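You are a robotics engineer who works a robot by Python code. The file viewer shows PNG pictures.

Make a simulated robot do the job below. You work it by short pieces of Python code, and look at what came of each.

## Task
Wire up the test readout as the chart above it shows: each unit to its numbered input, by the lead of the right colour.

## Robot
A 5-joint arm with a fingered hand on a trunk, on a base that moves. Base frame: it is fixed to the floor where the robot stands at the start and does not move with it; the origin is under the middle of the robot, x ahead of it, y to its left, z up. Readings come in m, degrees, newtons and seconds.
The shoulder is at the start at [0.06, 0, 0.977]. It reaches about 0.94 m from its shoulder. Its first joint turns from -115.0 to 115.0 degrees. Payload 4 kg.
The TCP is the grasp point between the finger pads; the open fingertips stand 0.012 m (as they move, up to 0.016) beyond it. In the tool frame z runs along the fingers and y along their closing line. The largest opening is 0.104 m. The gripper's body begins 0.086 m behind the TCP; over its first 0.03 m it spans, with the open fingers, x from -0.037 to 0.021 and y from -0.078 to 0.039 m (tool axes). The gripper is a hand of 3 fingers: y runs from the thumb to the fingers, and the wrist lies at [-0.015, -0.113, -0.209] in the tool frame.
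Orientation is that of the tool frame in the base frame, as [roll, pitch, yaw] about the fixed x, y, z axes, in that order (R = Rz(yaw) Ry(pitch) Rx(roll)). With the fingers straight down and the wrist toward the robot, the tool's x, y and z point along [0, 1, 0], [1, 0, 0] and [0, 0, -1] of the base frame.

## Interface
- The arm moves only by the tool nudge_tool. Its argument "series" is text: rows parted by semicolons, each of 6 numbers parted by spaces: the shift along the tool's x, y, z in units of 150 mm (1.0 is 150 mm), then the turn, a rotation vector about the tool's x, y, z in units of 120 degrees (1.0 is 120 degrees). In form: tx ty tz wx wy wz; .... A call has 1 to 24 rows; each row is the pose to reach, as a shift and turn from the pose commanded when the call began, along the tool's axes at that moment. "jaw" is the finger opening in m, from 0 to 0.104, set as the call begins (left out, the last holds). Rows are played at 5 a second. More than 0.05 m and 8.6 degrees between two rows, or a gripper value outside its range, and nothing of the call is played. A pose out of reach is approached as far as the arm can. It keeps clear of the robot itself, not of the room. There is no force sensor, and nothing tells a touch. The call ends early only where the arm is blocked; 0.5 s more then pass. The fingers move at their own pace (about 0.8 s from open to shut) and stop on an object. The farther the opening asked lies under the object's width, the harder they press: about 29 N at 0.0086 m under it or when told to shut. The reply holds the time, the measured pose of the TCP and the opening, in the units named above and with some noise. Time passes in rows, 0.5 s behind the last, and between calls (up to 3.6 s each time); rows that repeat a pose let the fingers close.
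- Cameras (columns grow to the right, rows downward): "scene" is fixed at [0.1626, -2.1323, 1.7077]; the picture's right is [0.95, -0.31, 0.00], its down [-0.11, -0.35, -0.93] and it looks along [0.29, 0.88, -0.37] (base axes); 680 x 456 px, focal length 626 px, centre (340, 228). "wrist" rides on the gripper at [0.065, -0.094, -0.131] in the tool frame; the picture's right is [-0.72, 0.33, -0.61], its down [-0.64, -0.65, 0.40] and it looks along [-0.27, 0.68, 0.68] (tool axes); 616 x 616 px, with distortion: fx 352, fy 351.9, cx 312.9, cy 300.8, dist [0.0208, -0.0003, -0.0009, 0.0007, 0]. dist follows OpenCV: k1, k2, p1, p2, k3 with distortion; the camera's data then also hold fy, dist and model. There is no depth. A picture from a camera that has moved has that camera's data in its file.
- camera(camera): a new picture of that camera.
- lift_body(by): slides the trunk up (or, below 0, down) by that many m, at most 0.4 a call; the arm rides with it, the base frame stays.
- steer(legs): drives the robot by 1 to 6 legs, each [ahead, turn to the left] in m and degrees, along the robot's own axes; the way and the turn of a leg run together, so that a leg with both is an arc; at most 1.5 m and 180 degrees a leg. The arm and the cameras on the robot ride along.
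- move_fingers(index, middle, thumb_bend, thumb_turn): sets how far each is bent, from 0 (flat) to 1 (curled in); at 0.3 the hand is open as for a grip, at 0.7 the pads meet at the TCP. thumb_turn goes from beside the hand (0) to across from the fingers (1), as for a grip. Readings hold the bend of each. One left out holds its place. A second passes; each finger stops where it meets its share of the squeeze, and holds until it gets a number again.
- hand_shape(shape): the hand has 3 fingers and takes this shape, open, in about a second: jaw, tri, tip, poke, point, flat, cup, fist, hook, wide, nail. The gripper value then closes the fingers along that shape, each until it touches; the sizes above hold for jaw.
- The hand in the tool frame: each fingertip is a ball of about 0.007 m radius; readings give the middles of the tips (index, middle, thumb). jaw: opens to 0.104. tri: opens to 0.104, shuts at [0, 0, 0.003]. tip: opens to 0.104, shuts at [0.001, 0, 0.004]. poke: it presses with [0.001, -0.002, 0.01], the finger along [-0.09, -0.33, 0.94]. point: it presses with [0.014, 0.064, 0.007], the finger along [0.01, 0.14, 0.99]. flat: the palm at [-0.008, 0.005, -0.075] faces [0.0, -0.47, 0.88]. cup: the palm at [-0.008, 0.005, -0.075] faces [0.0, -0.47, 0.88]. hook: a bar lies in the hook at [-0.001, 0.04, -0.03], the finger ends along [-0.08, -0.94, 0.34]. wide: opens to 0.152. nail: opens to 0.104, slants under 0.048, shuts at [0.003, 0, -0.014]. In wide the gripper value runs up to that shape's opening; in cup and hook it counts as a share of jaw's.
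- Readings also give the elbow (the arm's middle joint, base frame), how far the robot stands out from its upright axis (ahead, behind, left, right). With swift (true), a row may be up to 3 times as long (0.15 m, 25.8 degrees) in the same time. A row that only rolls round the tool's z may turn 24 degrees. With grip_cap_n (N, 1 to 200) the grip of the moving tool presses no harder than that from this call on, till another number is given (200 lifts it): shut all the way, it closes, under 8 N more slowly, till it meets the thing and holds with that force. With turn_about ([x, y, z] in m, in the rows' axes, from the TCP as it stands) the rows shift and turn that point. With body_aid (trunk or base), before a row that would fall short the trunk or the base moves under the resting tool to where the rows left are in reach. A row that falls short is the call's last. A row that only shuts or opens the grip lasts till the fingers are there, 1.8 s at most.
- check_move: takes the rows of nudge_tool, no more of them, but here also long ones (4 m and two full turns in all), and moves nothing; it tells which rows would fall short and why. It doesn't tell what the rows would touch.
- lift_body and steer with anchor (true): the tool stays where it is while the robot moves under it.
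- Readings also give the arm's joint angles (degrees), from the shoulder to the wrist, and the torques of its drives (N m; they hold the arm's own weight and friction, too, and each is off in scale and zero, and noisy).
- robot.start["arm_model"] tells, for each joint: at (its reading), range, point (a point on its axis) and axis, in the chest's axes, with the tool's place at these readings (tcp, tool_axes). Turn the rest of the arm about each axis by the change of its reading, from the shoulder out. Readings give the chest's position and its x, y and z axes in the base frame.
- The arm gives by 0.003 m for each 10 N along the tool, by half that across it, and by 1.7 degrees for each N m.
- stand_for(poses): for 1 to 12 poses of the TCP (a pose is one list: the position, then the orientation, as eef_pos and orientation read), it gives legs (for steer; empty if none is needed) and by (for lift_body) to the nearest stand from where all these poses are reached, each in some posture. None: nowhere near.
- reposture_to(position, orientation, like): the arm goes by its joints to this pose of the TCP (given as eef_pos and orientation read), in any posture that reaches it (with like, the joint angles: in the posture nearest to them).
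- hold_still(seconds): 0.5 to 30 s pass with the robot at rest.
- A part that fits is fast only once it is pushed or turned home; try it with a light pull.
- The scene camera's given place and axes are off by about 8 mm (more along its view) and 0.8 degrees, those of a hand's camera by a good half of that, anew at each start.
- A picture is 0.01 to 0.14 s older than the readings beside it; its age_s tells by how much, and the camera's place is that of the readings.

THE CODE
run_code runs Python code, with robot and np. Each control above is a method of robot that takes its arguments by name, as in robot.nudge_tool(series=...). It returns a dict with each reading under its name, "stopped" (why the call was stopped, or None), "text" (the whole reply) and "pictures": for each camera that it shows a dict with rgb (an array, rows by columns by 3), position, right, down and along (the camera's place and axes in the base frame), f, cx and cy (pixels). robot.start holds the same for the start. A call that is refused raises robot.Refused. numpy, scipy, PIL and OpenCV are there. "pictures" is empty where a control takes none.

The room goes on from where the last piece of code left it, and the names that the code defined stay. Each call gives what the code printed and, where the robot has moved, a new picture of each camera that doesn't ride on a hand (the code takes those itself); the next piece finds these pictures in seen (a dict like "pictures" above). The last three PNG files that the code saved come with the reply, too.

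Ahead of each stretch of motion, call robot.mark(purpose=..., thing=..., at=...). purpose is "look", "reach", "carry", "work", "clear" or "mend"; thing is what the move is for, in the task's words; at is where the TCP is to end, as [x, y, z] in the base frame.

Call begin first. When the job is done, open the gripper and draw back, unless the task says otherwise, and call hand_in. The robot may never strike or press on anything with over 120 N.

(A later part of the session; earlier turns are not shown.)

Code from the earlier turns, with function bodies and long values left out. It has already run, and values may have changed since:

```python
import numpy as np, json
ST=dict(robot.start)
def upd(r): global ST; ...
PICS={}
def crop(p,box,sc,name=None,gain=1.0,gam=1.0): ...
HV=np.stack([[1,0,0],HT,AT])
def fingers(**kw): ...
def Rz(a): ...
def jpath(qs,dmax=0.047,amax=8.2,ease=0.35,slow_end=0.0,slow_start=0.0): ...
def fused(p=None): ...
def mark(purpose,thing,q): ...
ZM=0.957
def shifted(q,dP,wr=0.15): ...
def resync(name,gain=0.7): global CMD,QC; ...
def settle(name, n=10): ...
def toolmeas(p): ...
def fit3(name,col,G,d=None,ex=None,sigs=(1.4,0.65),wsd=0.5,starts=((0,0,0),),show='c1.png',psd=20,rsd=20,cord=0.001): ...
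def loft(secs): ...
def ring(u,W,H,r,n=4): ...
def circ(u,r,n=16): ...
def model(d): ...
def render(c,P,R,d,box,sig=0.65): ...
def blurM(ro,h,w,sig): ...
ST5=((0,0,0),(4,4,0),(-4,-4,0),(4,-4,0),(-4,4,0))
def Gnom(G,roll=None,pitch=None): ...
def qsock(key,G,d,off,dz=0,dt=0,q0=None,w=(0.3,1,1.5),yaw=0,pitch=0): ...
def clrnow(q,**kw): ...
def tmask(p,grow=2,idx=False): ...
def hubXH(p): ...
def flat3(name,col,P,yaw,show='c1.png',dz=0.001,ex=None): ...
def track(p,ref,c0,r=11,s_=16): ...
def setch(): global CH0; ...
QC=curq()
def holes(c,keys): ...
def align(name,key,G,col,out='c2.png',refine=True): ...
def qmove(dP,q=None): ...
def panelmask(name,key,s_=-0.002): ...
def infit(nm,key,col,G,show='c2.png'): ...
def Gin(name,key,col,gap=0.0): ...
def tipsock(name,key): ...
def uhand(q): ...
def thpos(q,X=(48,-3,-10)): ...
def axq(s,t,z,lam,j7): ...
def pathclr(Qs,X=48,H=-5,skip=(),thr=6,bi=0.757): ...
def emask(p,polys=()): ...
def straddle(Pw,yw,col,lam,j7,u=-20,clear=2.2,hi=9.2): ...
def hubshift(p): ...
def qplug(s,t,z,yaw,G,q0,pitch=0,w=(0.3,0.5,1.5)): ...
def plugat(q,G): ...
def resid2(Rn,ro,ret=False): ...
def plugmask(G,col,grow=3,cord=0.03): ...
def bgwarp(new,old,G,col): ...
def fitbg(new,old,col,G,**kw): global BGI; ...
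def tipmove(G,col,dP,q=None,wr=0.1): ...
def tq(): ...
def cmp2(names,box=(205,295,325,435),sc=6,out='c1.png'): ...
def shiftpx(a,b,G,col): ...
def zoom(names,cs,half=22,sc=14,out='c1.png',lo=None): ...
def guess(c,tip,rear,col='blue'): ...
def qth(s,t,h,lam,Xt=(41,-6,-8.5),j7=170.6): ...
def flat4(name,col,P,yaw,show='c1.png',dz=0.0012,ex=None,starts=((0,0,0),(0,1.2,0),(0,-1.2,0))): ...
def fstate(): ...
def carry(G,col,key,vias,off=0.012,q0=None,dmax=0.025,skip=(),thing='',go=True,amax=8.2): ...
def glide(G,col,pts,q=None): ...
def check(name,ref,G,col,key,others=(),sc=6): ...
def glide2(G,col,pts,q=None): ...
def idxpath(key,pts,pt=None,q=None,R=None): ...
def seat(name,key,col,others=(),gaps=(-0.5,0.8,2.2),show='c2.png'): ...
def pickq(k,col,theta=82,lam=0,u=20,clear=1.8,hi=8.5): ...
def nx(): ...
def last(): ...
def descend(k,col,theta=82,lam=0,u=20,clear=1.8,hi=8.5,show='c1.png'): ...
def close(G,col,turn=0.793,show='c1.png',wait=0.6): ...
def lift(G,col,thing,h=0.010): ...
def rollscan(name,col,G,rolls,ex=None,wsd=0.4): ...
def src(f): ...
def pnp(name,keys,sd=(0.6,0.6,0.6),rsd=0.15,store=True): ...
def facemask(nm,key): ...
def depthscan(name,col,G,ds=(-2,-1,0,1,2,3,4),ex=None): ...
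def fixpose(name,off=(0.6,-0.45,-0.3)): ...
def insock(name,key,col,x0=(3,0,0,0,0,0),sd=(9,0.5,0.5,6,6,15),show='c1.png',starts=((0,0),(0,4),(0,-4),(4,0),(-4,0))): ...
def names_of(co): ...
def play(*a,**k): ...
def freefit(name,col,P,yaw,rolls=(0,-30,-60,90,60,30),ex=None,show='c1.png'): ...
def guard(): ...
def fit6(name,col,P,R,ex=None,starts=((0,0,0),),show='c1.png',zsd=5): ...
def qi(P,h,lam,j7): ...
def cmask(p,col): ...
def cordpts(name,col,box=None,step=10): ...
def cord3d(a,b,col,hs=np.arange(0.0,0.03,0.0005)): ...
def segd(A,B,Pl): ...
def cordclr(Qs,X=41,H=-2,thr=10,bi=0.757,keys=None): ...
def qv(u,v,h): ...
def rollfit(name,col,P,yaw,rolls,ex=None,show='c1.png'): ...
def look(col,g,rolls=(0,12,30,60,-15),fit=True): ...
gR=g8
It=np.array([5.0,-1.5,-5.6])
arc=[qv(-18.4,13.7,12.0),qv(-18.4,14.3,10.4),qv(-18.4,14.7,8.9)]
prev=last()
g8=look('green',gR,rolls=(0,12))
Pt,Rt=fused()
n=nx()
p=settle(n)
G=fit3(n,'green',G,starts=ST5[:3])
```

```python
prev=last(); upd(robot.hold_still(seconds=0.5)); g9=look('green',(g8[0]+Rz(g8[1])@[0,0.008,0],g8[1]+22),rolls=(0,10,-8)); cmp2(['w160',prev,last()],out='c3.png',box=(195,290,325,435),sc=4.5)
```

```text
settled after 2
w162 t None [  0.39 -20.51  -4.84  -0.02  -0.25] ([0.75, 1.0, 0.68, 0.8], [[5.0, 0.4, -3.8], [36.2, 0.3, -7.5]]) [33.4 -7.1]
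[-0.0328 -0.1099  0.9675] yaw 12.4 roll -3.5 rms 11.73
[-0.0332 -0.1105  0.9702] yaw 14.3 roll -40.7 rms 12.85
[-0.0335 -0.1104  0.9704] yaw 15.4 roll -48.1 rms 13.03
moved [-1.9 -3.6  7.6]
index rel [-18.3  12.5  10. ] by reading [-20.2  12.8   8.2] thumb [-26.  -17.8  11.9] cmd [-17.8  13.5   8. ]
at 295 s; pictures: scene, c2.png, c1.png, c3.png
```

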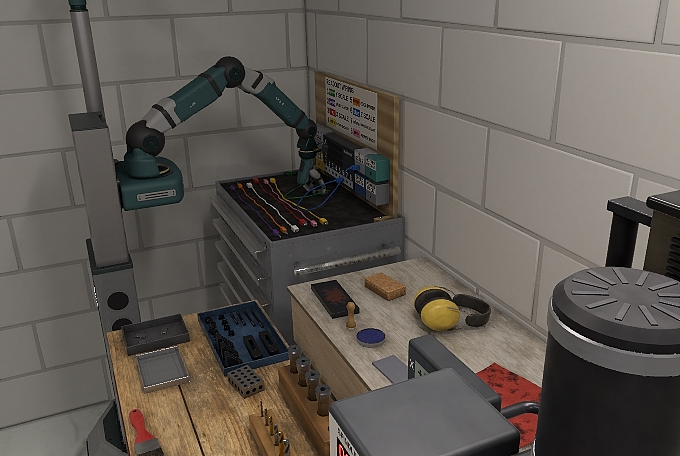

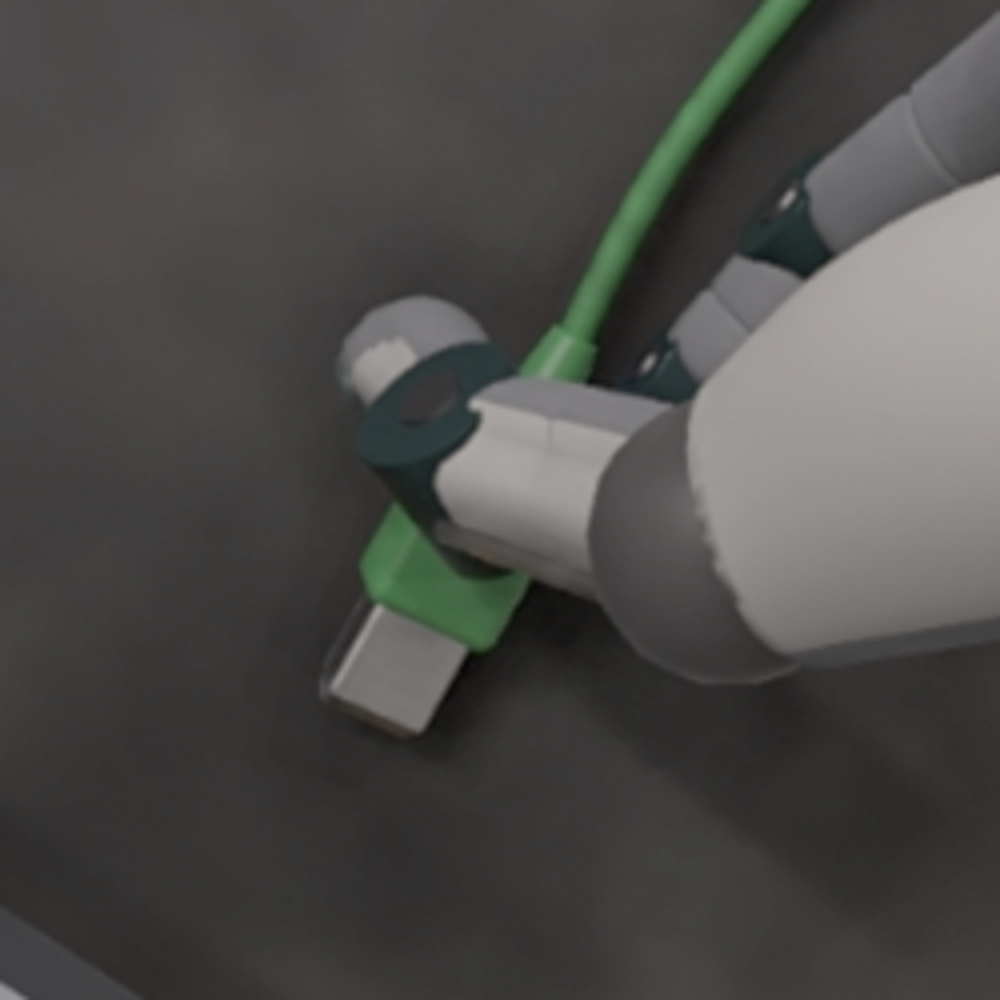

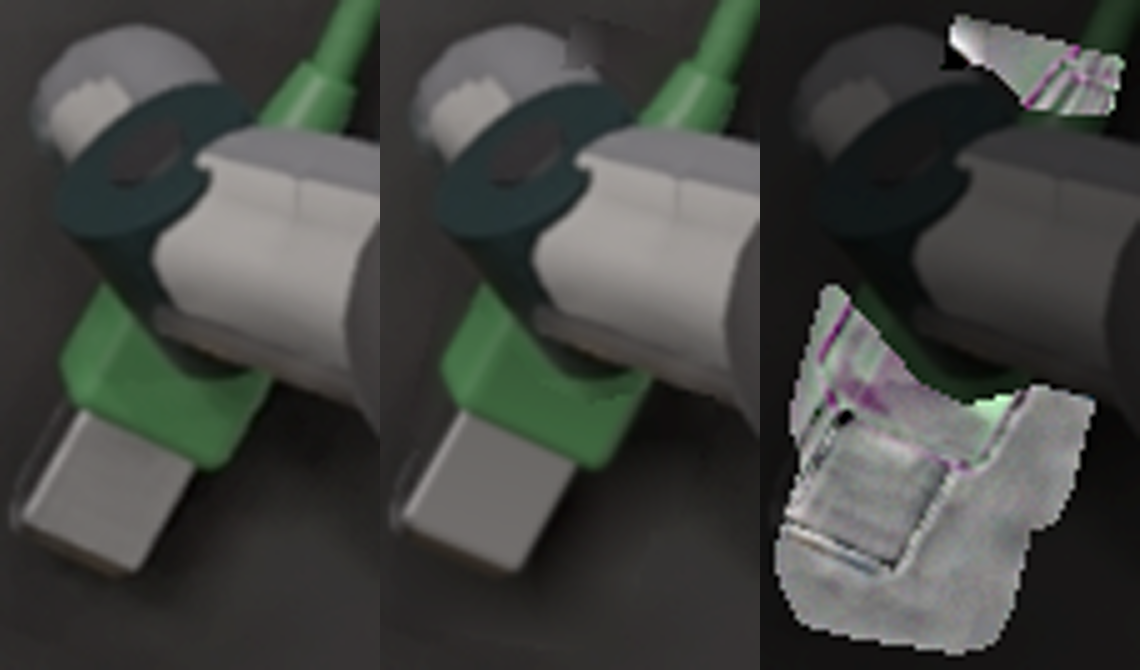

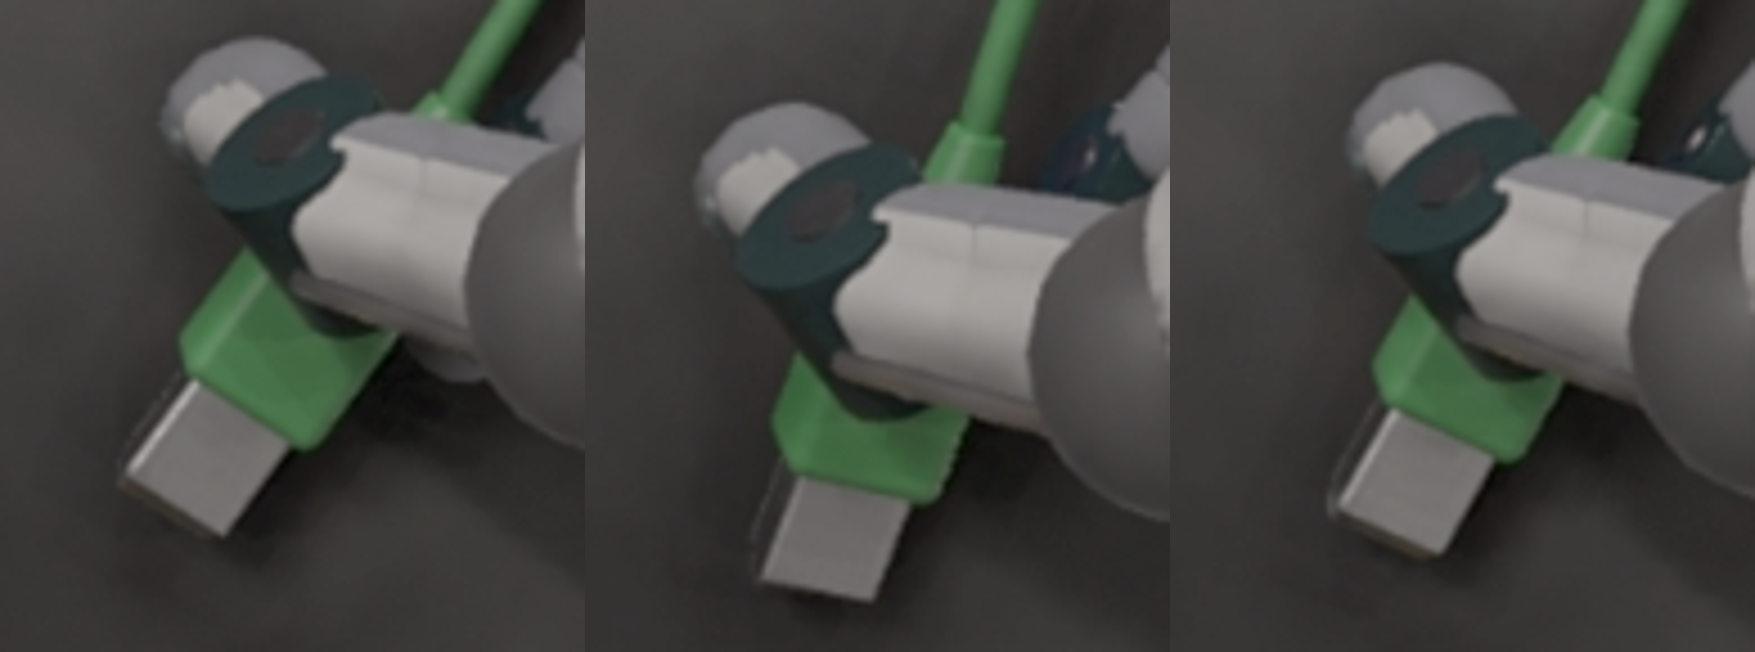

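```python
Pt,Rt=toolmeas(PICS[last()]); G=(Rt.T@(np.array([g9[0][0],g9[0][1],ZM+0.0073])-Pt),Rt.T@Rz(g9[1]))
qa=shifted(QC,[0,0,0.012]); mark('carry','green lead plug',qa); play(jpath([QC,qa],dmax=0.005),hold=2); print(fstate(),tq()); n=nx(); p=settle(n); print(hubXH(p))
cmp2(['w162',n],out='c3.png',box=(195,290,325,435),sc=5); G=fit3(n,'green',G,starts=ST5[:3],wsd=1.0)
```

```text
t 296.7 rows 6 stopped None | err mm [-0.4 -0.4  1. ] deg [ 0.03 -0.14  0.37] | q [ -10.2   52.    82.1   45.8 -171.2] gap 0.0146
([0.75, 1.0, 0.65, 0.81], [[5.5, -0.1, -5.7], [35.0, 2.4, -7.1]]) [  1.11 -22.6   -6.35  -0.28  -0.2 ]
settled after 5
[32.1 -4.8]
fit3 [ -4.3  -2.5  -0.8 -42.5  -1.4  -2. ] sd [0.1 0.2 0.5 0.7 0.7 0.4] rms 12.78 [(np.float64(12.8), [-42.8, -2.7, -2.1]), (np.float64(12.95), [-36.0, -6.6, -4.3])]
theta 81.1 nose down -1.2 left side down 42.5 front XHD [ 17.6 -18.2  -2.5] index [-16.    8.5  12.6] thumb [-23.  -13.7  -5.8]
at 297 s; pictures: scene, c3.png, c1.png
```

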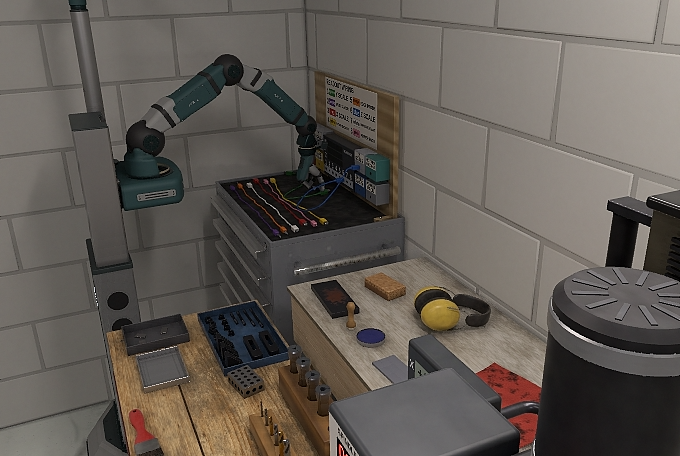

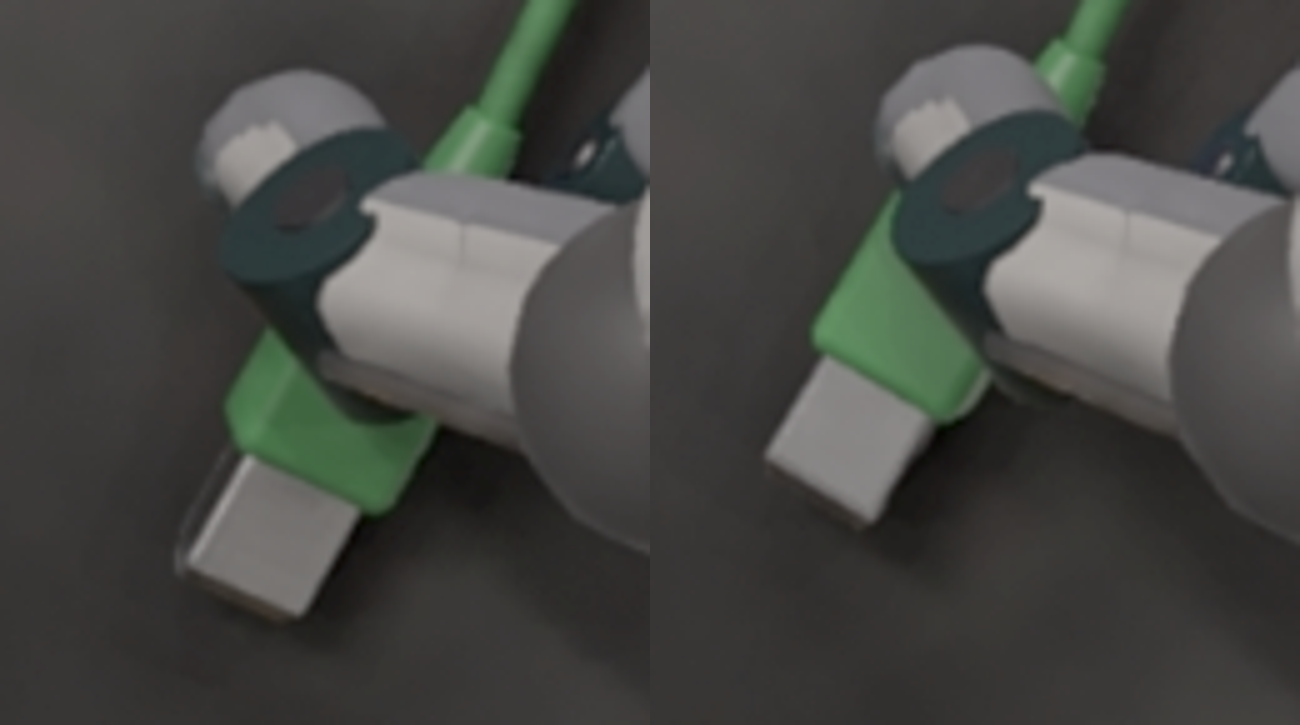

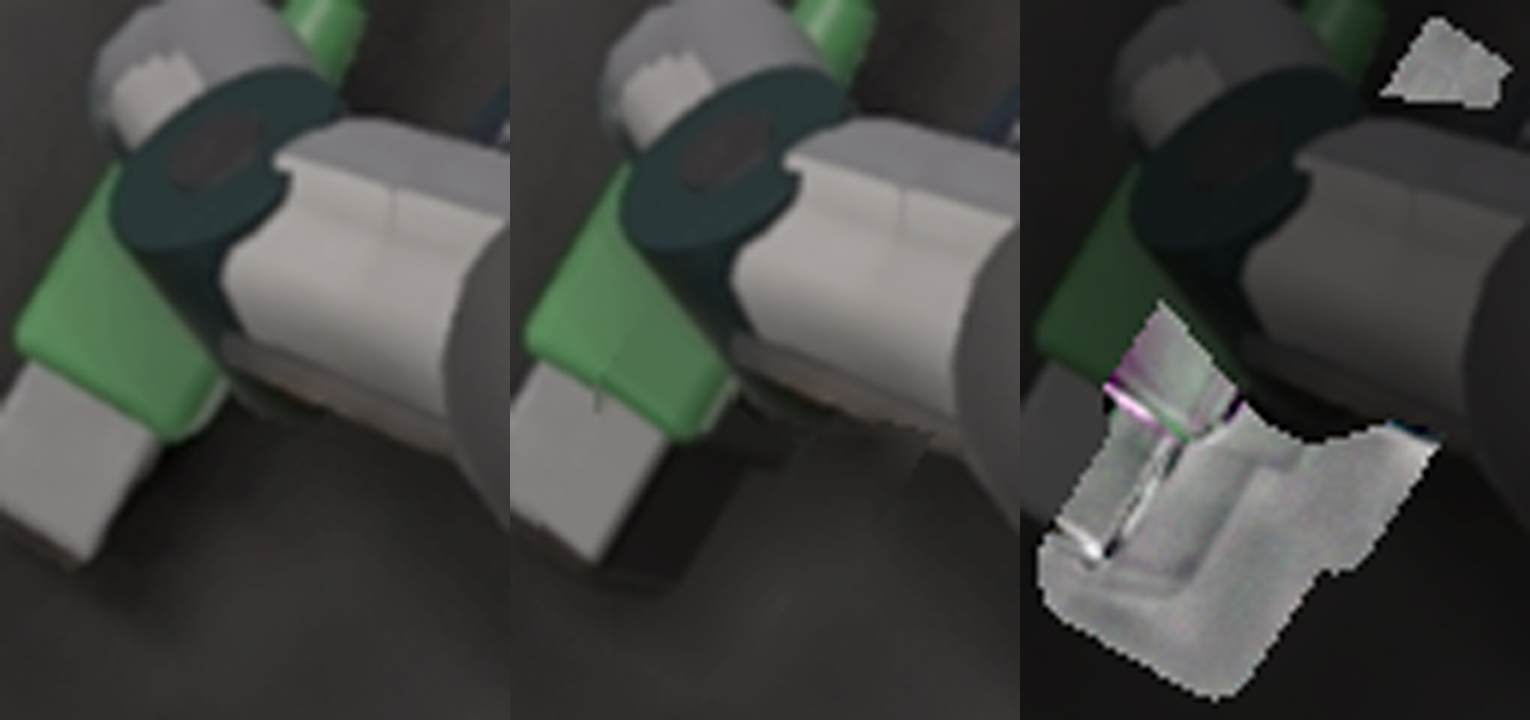

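```python
g10=look('green',(g9[0]+Rz(g9[1])@[-0.001,-0.004,0],g9[1]),rolls=(22,35,10)); crop(PICS[last()],(0,0,616,616),1.6,'c3.png',gam=0.65)
```

```text
w164 t None [  1.11 -22.6   -6.35  -0.28  -0.2 ] ([0.75, 1.0, 0.65, 0.81], [[5.5, -0.1, -5.7], [35.0, 2.4, -7.1]]) [32.1 -4.8]
[-0.0342 -0.1165  0.9689] yaw 11.1 roll 19.0 rms 11.69
[-0.0342 -0.1165  0.9689] yaw 11.1 roll 18.8 rms 11.69
[-0.0342 -0.1165  0.9689] yaw 11.0 roll 18.7 rms 11.69
moved [-1.8 -2.1  9. ]
index rel [-16.   19.5  21. ] by reading [-17.4  19.3  21.1] thumb [-24.9  -9.4  22.5] cmd [-15.5  19.3  20. ]
at 297 s; pictures: c2.png, c1.png, c3.png
```

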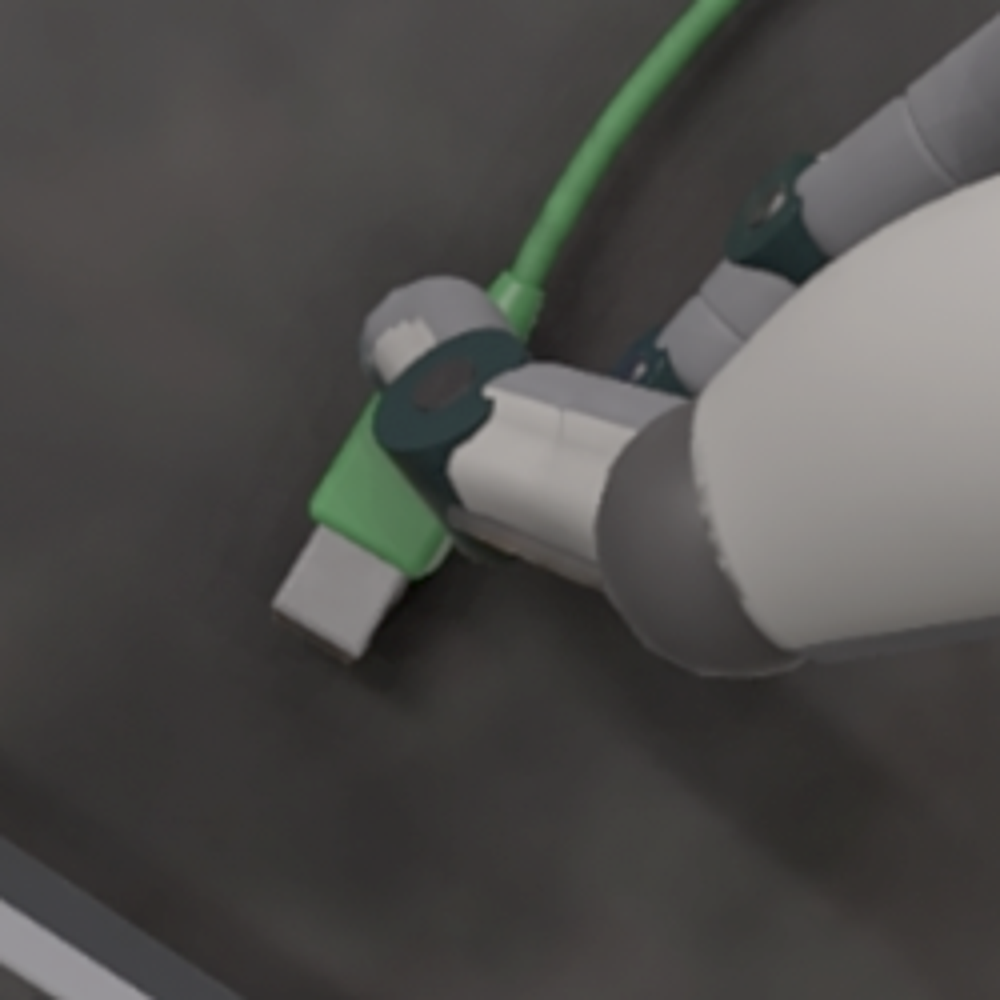

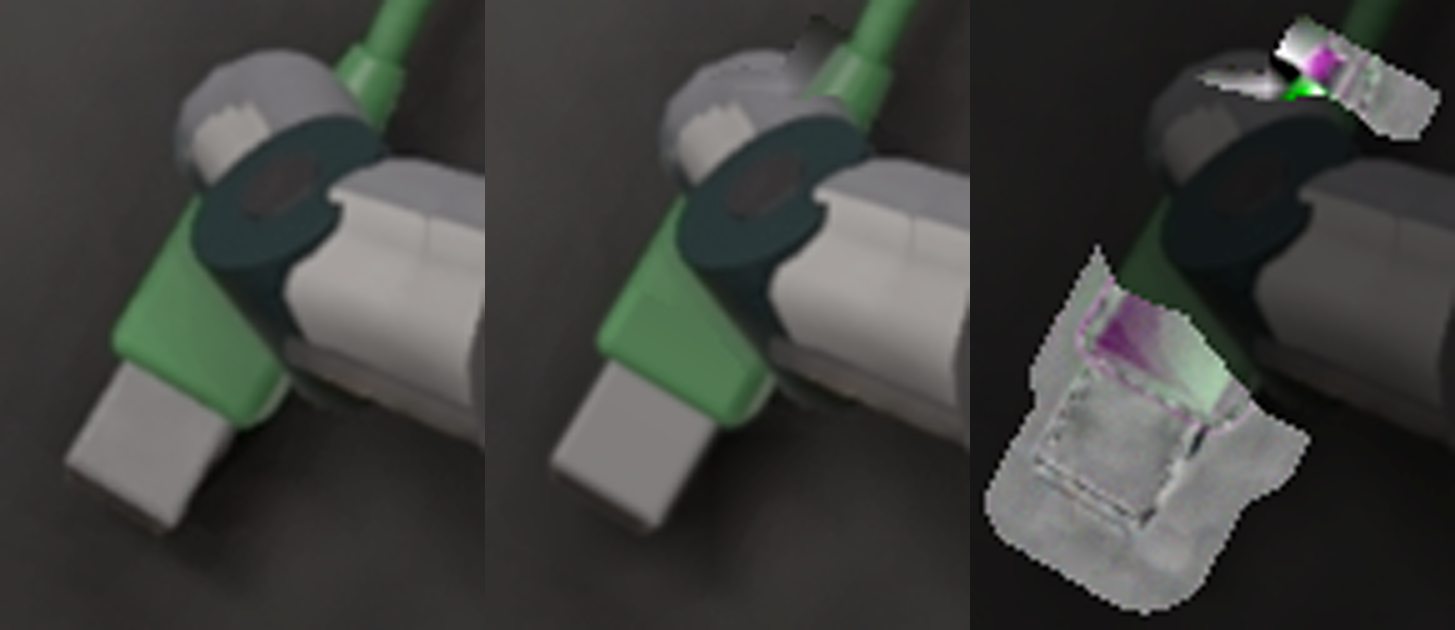

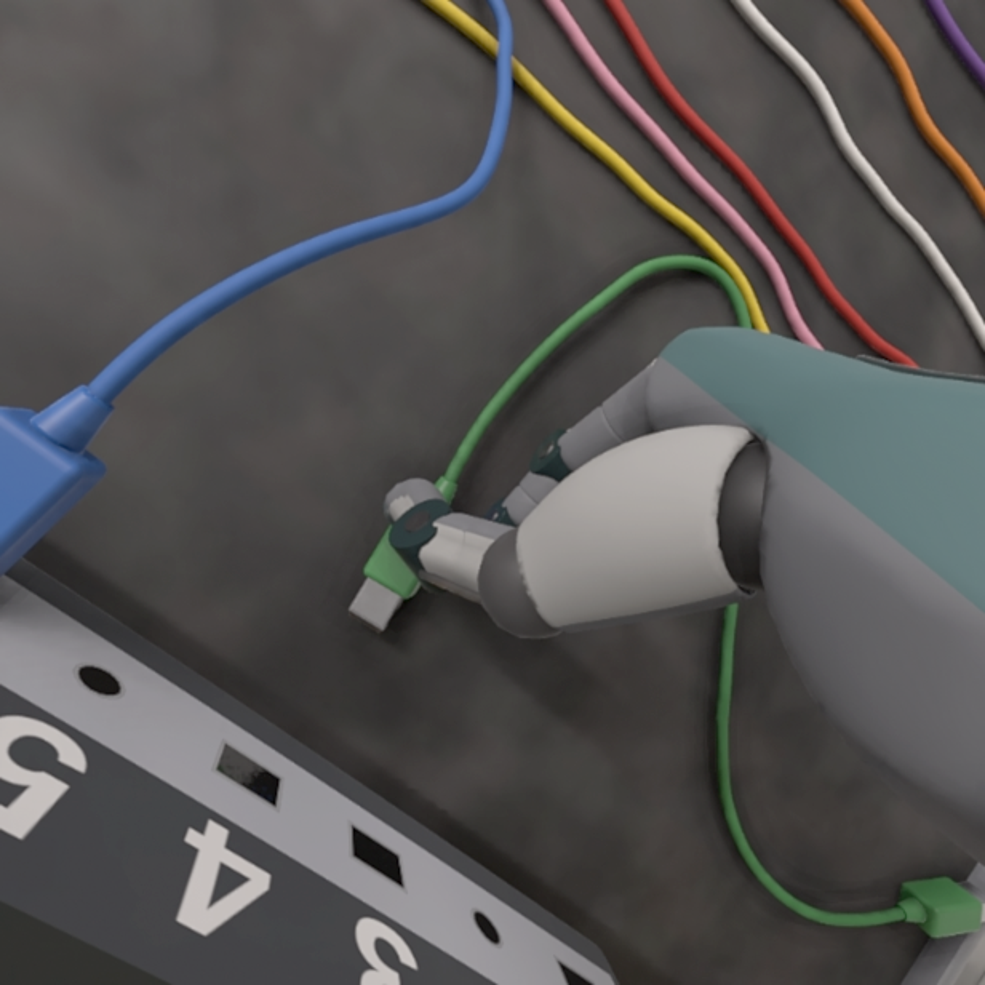

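```python
fingers(index=0.757,thumb_bend=0.715,thumb_turn=0.65); upd(robot.hold_still(seconds=4)); g11=look('green',g10,rolls=(19,5,40))
```

```text
bend [0.75, 1.0, 0.76, 0.74] stopped None gap 0.023 
 tips tool [[5.5, -3.5, -4.5], [-10.1, -7.4, -57.3], [42.8, -7.1, -3.7]] 
 XHD [[5.5, -0.1, -5.7], [-10.1, 28.6, -50.2], [42.8, -3.4, -7.2]]
w165 t None [  1.02 -22.42  -6.5   -0.29  -0.19] ([0.75, 1.0, 0.76, 0.74], [[5.5, -0.1, -5.7], [42.8, -3.4, -7.2]]) [42.1 -2.6]
[-0.0324 -0.1218  0.9703] yaw 12.2 roll -43.6 rms 12.00
[-0.0323 -0.1219  0.9701] yaw 12.0 roll -39.1 rms 12.05
[-0.0334 -0.1162  0.9704] yaw 9.9 roll 59.7 rms 13.71
moved [ 0.8 -5.5 10.4]
index rel [-16.1  25.3  20.5] by reading [-17.6  25.   20.6] thumb [-21.3 -12.2  22.1] cmd [-15.8  25.2  20. ]
at 302 s; pictures: scene, c2.png, c1.png
```

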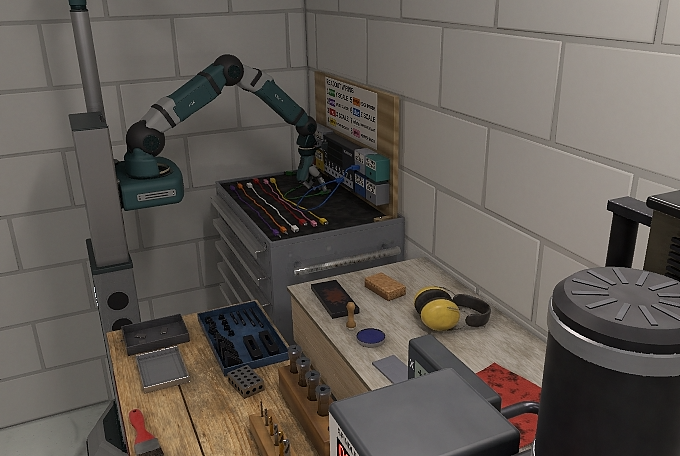

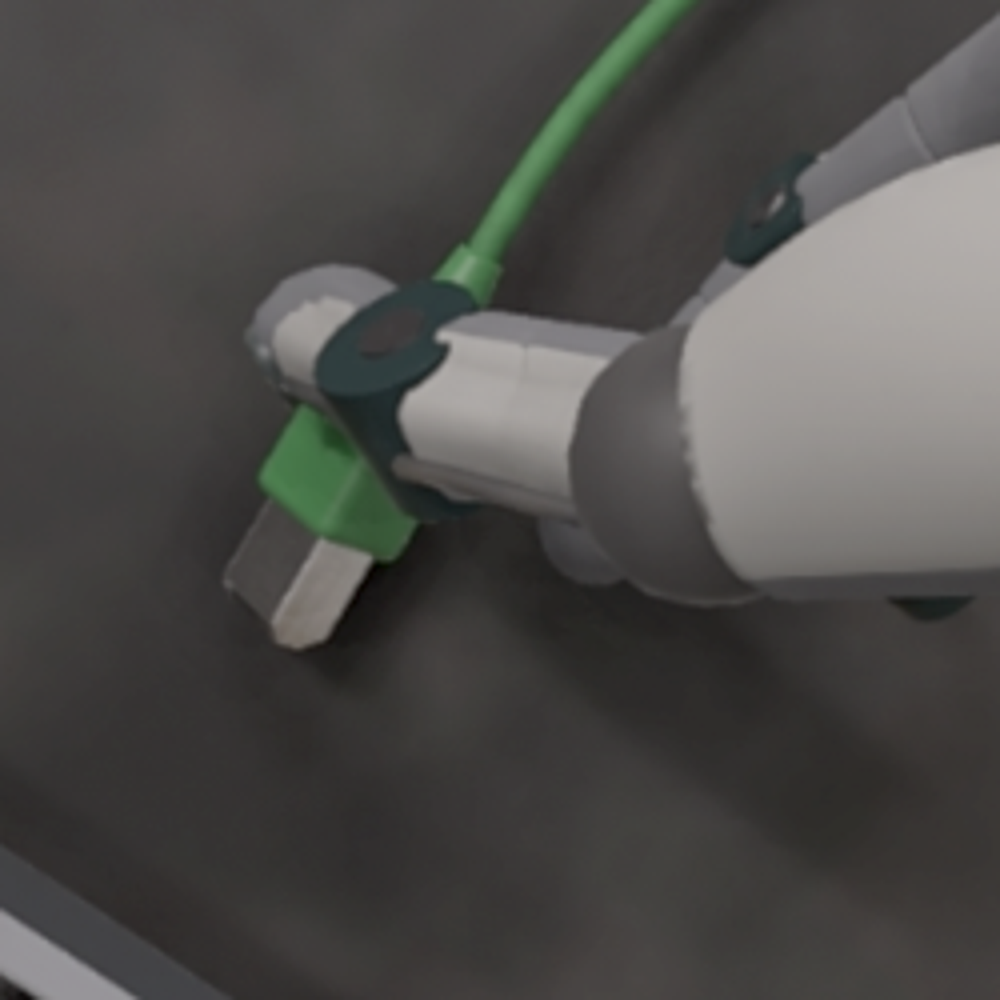

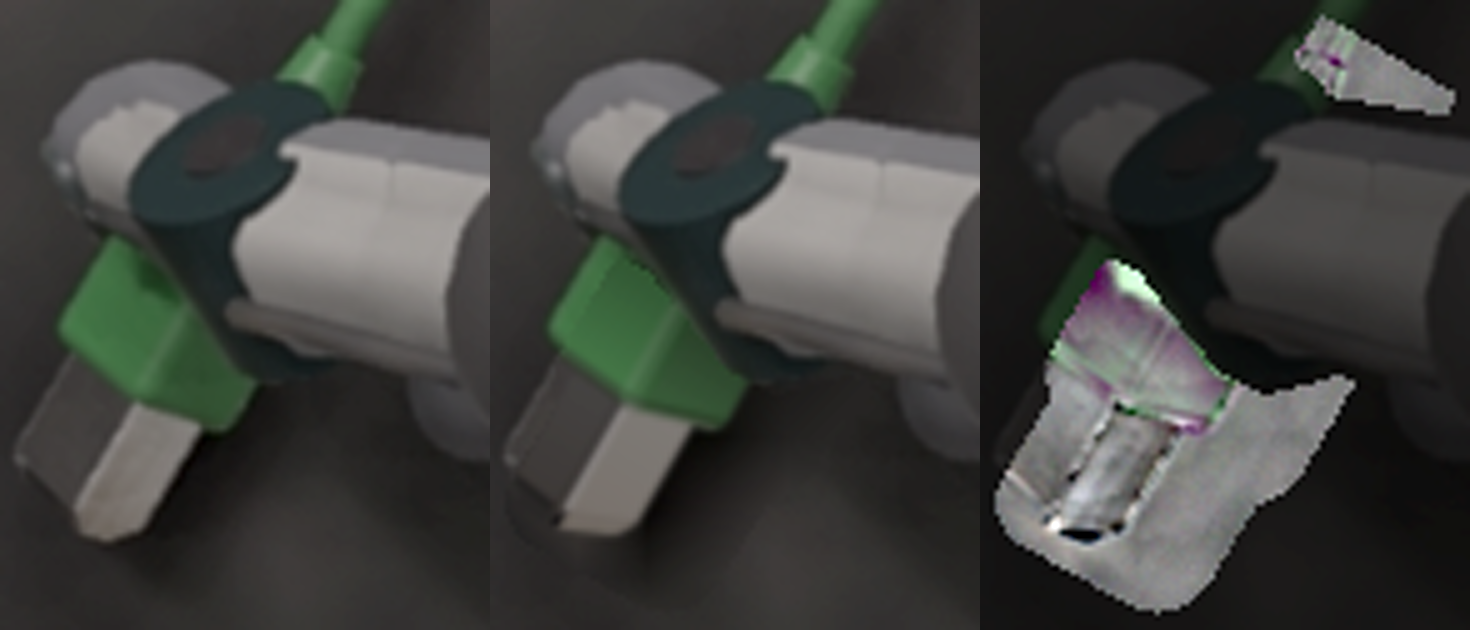

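```python
g11=rollfit(last(),'green',g11[0],g11[1],(58,66,50),show=None)
gR=g11; Rg=Rz(gR[1]); resync(last(),0.5); It=np.array([5.2,-1.0,-5.5]); it_=HV.T@It/1000
q0=qv(-16,25,29.5); q1=qv(-16,-7,29.5); q2=qv(-16,-12,26); q3=qv(-16,-11.5,20.8); q4=qv(-16,12,20.3)
Qa=jpath([QC,q0,q1,q2],dmax=0.016); mark('mend','green lead plug, tipped flat and caught',q4); play(Qa); fingers(thumb_bend=0.702,thumb_turn=0.735)
Qb=jpath([q2,q3],dmax=0.004)+jpath([q3,q4],dmax=0.005); play(Qb); g7=look('green',(gR[0]+Rg@[0,0.008,0],gR[1]+1),rolls=(0,8,-8))
```

```text
[-0.0326 -0.1228  0.9704] yaw 12.0 roll 59.2 rms 11.47
[-0.0326 -0.1228  0.9704] yaw 12.0 roll 59.5 rms 11.47
[-0.0326 -0.1228  0.9704] yaw 12.0 roll 59.3 rms 11.47
t 303.4 rows 4 stopped None | err mm [ 0.1 -1.4  0.2] deg [ 0.03 -0.19  0.11] | q [  -6.6   52.    81.    46.8 -171.2] gap 0.0229
bend [0.75, 1.0, 0.71, 0.8] stopped None gap 0.0135 
 tips tool [[5.5, -3.5, -4.5], [-10.1, -7.4, -57.3], [33.9, -8.9, -0.3]] 
 XHD [[5.5, -0.1, -5.7], [-10.1, 28.6, -50.2], [33.9, -6.9, -5.6]]
t 306.2 rows 8 stopped None | err mm [ 1.2 -0.6 -0.2] deg [-0.01 -0.2  -0.2 ] | q [  -8.8   52.3   81.6   45.9 -170.9] gap 0.0135
w166 t None [  1.   -22.19  -6.73  -0.23  -0.18] ([0.75, 1.0, 0.71, 0.79], [[5.5, -0.1, -5.7], [33.9, -6.9, -5.6]]) [33.4 -6.9]
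[-0.0339 -0.114   0.9675] yaw 11.5 roll 3.8 rms 12.77
[-0.0339 -0.114   0.9675] yaw 11.5 roll 3.5 rms 12.77
[-0.0339 -0.114   0.9675] yaw 11.5 roll 3.5 rms 12.77
moved [0.5 0.9 7.7]
index rel [-15.6   2.3  20.2] by reading [-16.6   2.2  20.4] thumb [-15.7 -27.   20.3] cmd [-16.5   3.   20.3]
at 306 s; pictures: scene, c2.png, c1.png
```

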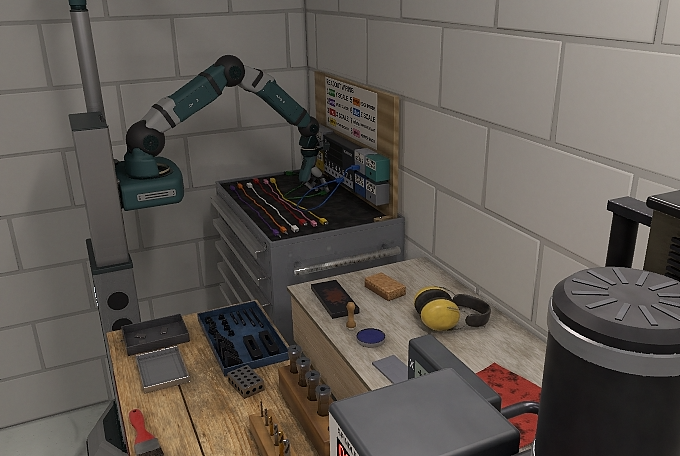

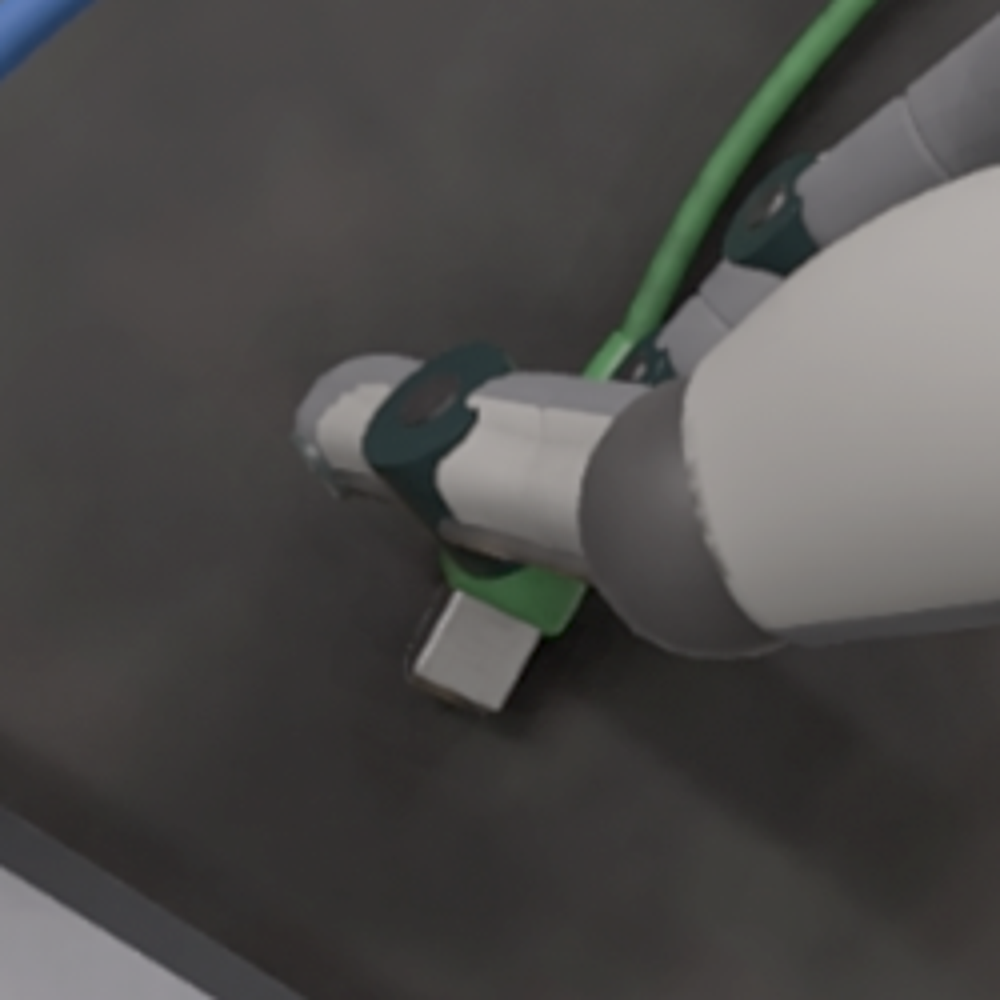

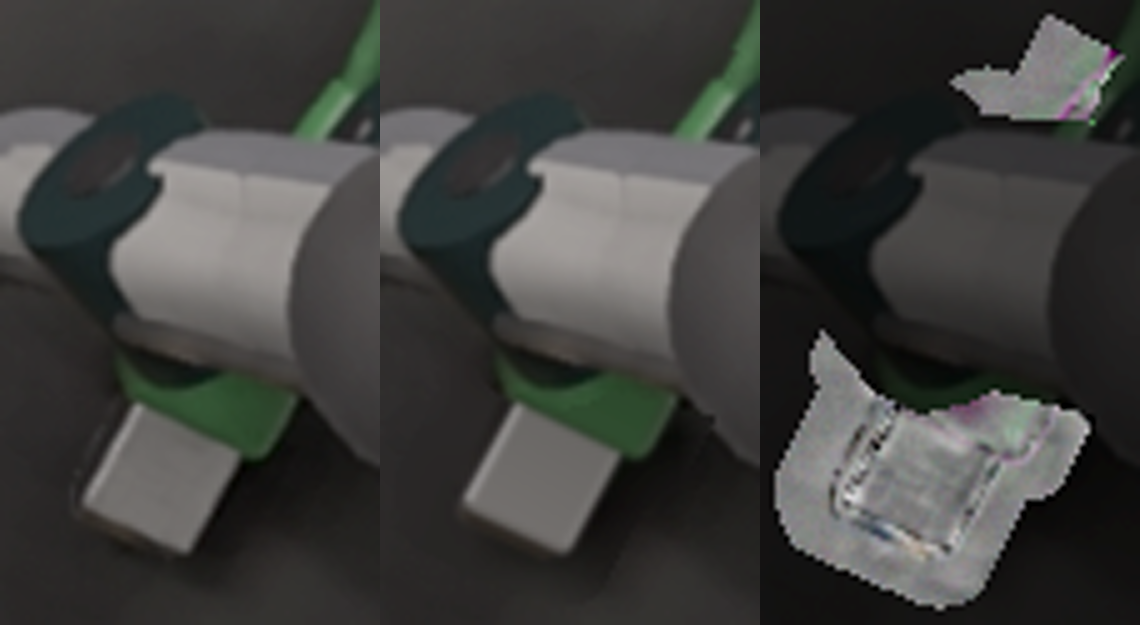

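```python
fingers(thumb_turn=0.75); gR=g7; Rg=Rz(gR[1]); resync(last(),0.6)
arc=[qv(-17.5,5.5,20.5),qv(-18,8.3,20.2),qv(-18,11.0,18.3),qv(-18,12.8,16.5),qv(-18,13.9,14.7),qv(-18,14.4,12.9)]
play(arc,hold=2); g8=look('green',gR,rolls=(0,12,30))
```

```text
bend [0.75, 1.0, 0.68, 0.81] stopped None gap 0.0115 
 tips tool [[5.5, -3.5, -4.5], [-10.1, -7.4, -57.3], [31.5, -10.1, 0.0]] 
 XHD [[5.5, -0.1, -5.7], [-10.1, 28.6, -50.2], [31.5, -8.1, -6.1]]
t 309.2 rows 8 stopped None | err mm [-0.5  0.1  2.6] deg [ 0.04 -0.19  0.33] | q [ -10.    52.4   82.4   45.  -171.3] gap 0.0152
settled after 13
w167 t None [  2.09 -19.18  -5.05  -0.01  -0.12] ([0.72, 1.0, 0.68, 0.81], [[4.4, 3.3, 1.8], [30.5, -9.0, -6.9]]) [33.6 -5.3]
[-0.0346 -0.1092  0.9695] yaw 12.5 roll 26.6 rms 10.99
[-0.0346 -0.1092  0.9695] yaw 12.5 roll 26.7 rms 10.99
[-0.0348 -0.11    0.9701] yaw 11.6 roll 74.6 rms 12.10
moved [0.2 4.8 9.6]
index rel [-18.2  10.5  14.5] by reading [-22.2  12.1   7.2] thumb [-15.3 -15.9  15.9] cmd [-18.1   9.9  12.9]
at 310 s; pictures: scene, c2.png, c1.png
```

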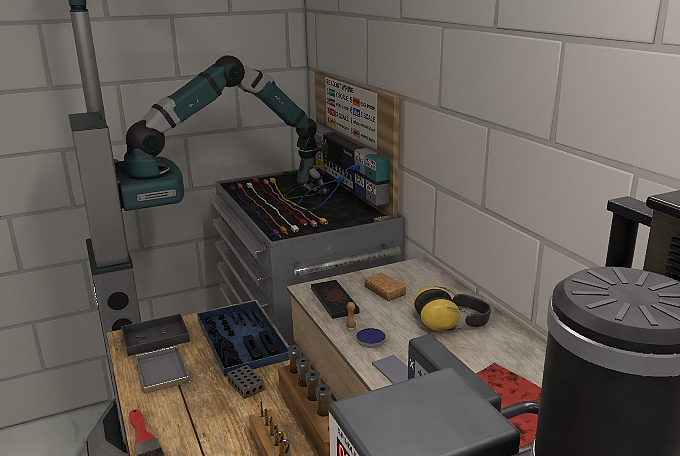

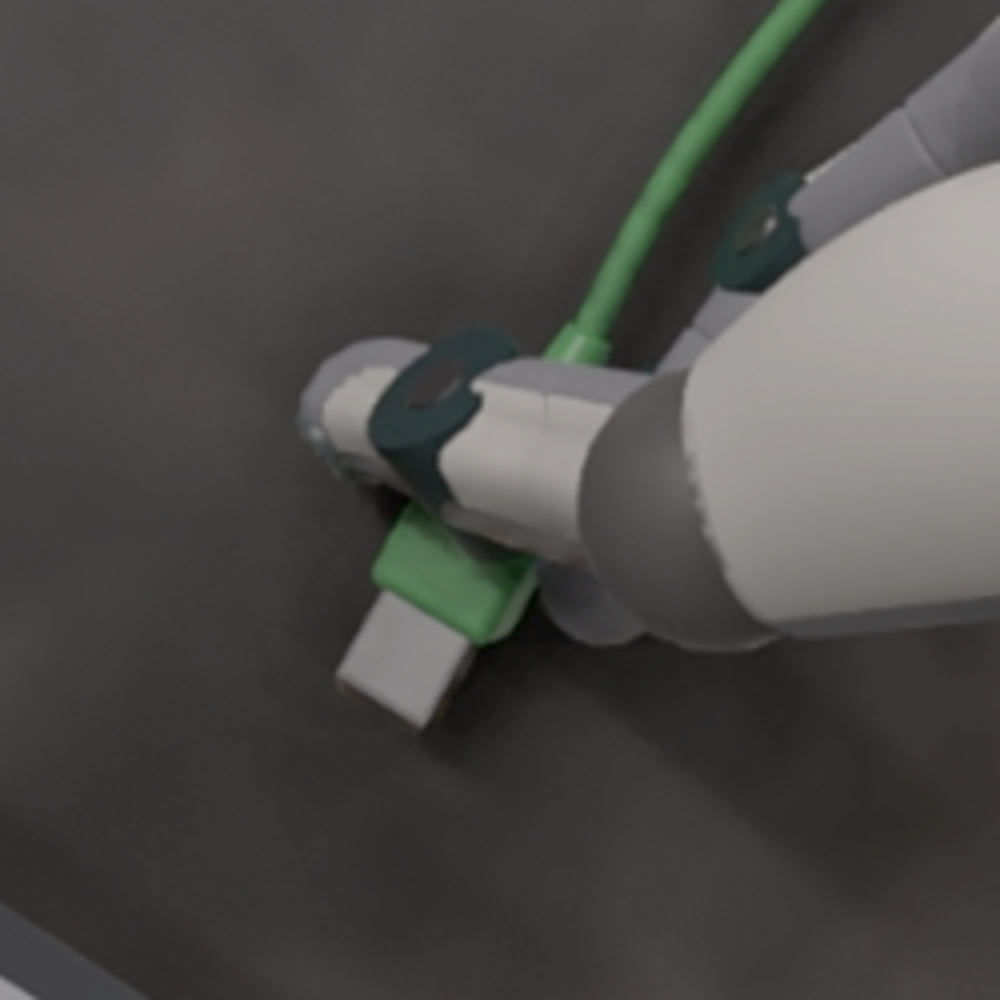

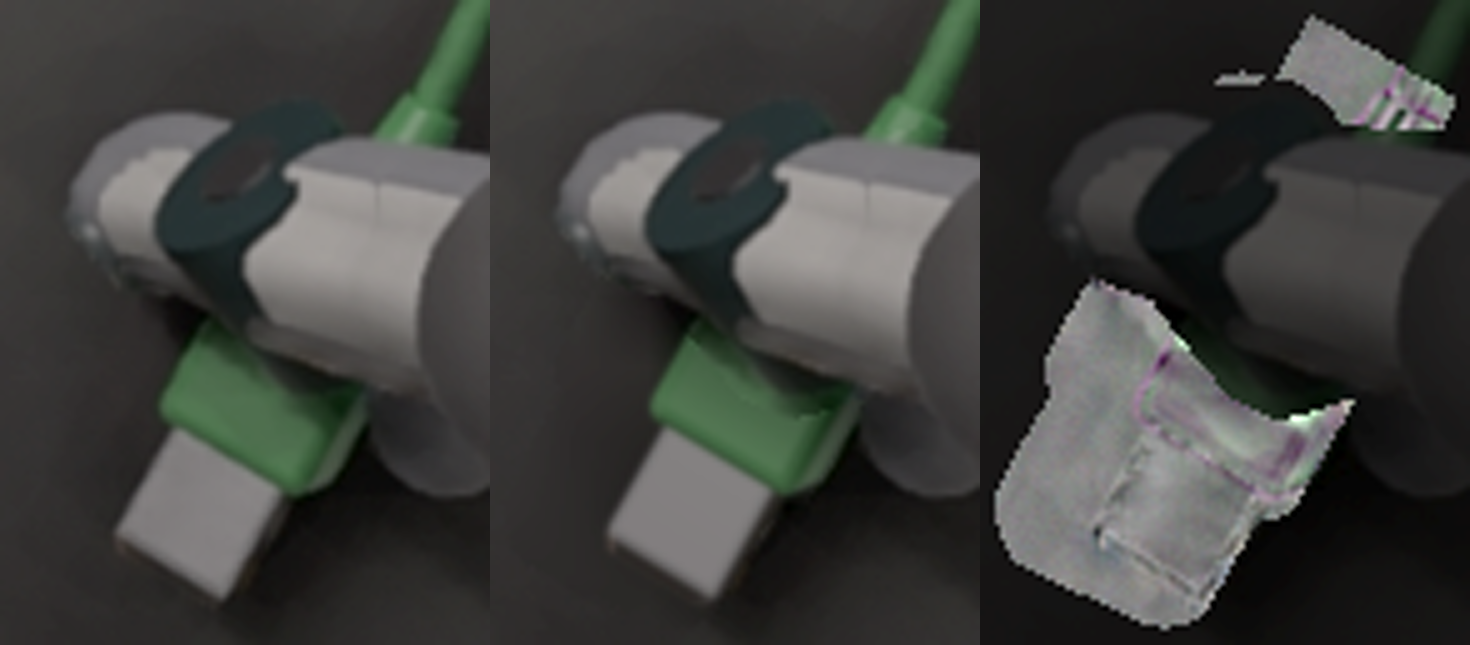

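```python
upd(robot.hold_still(seconds=1.0)); g9=look('green',g8,rolls=(26,10,0,45))
```

```text
settled after 3
w168 t None [  0.35 -21.78  -5.37  -0.28  -0.24] ([0.74, 1.0, 0.67, 0.79], [[3.9, 0.4, -1.4], [33.6, -11.4, -8.5]]) [32.2 -7.9]
[-0.0316 -0.1116  0.9695] yaw 14.8 roll -27.3 rms 12.35
[-0.0325 -0.1071  0.9704] yaw 15.0 roll 55.1 rms 14.40
[-0.0325 -0.1071  0.9704] yaw 15.1 roll 54.8 rms 14.40
moved [ 2.4 -3.   9.6]
index rel [-20.4  13.7  13.4] by reading [-21.5  15.3   9.3] thumb [-16.9 -16.4  16.4] cmd [-20.   13.6  12.9]
at 311 s; pictures: scene, c2.png, c1.png
```

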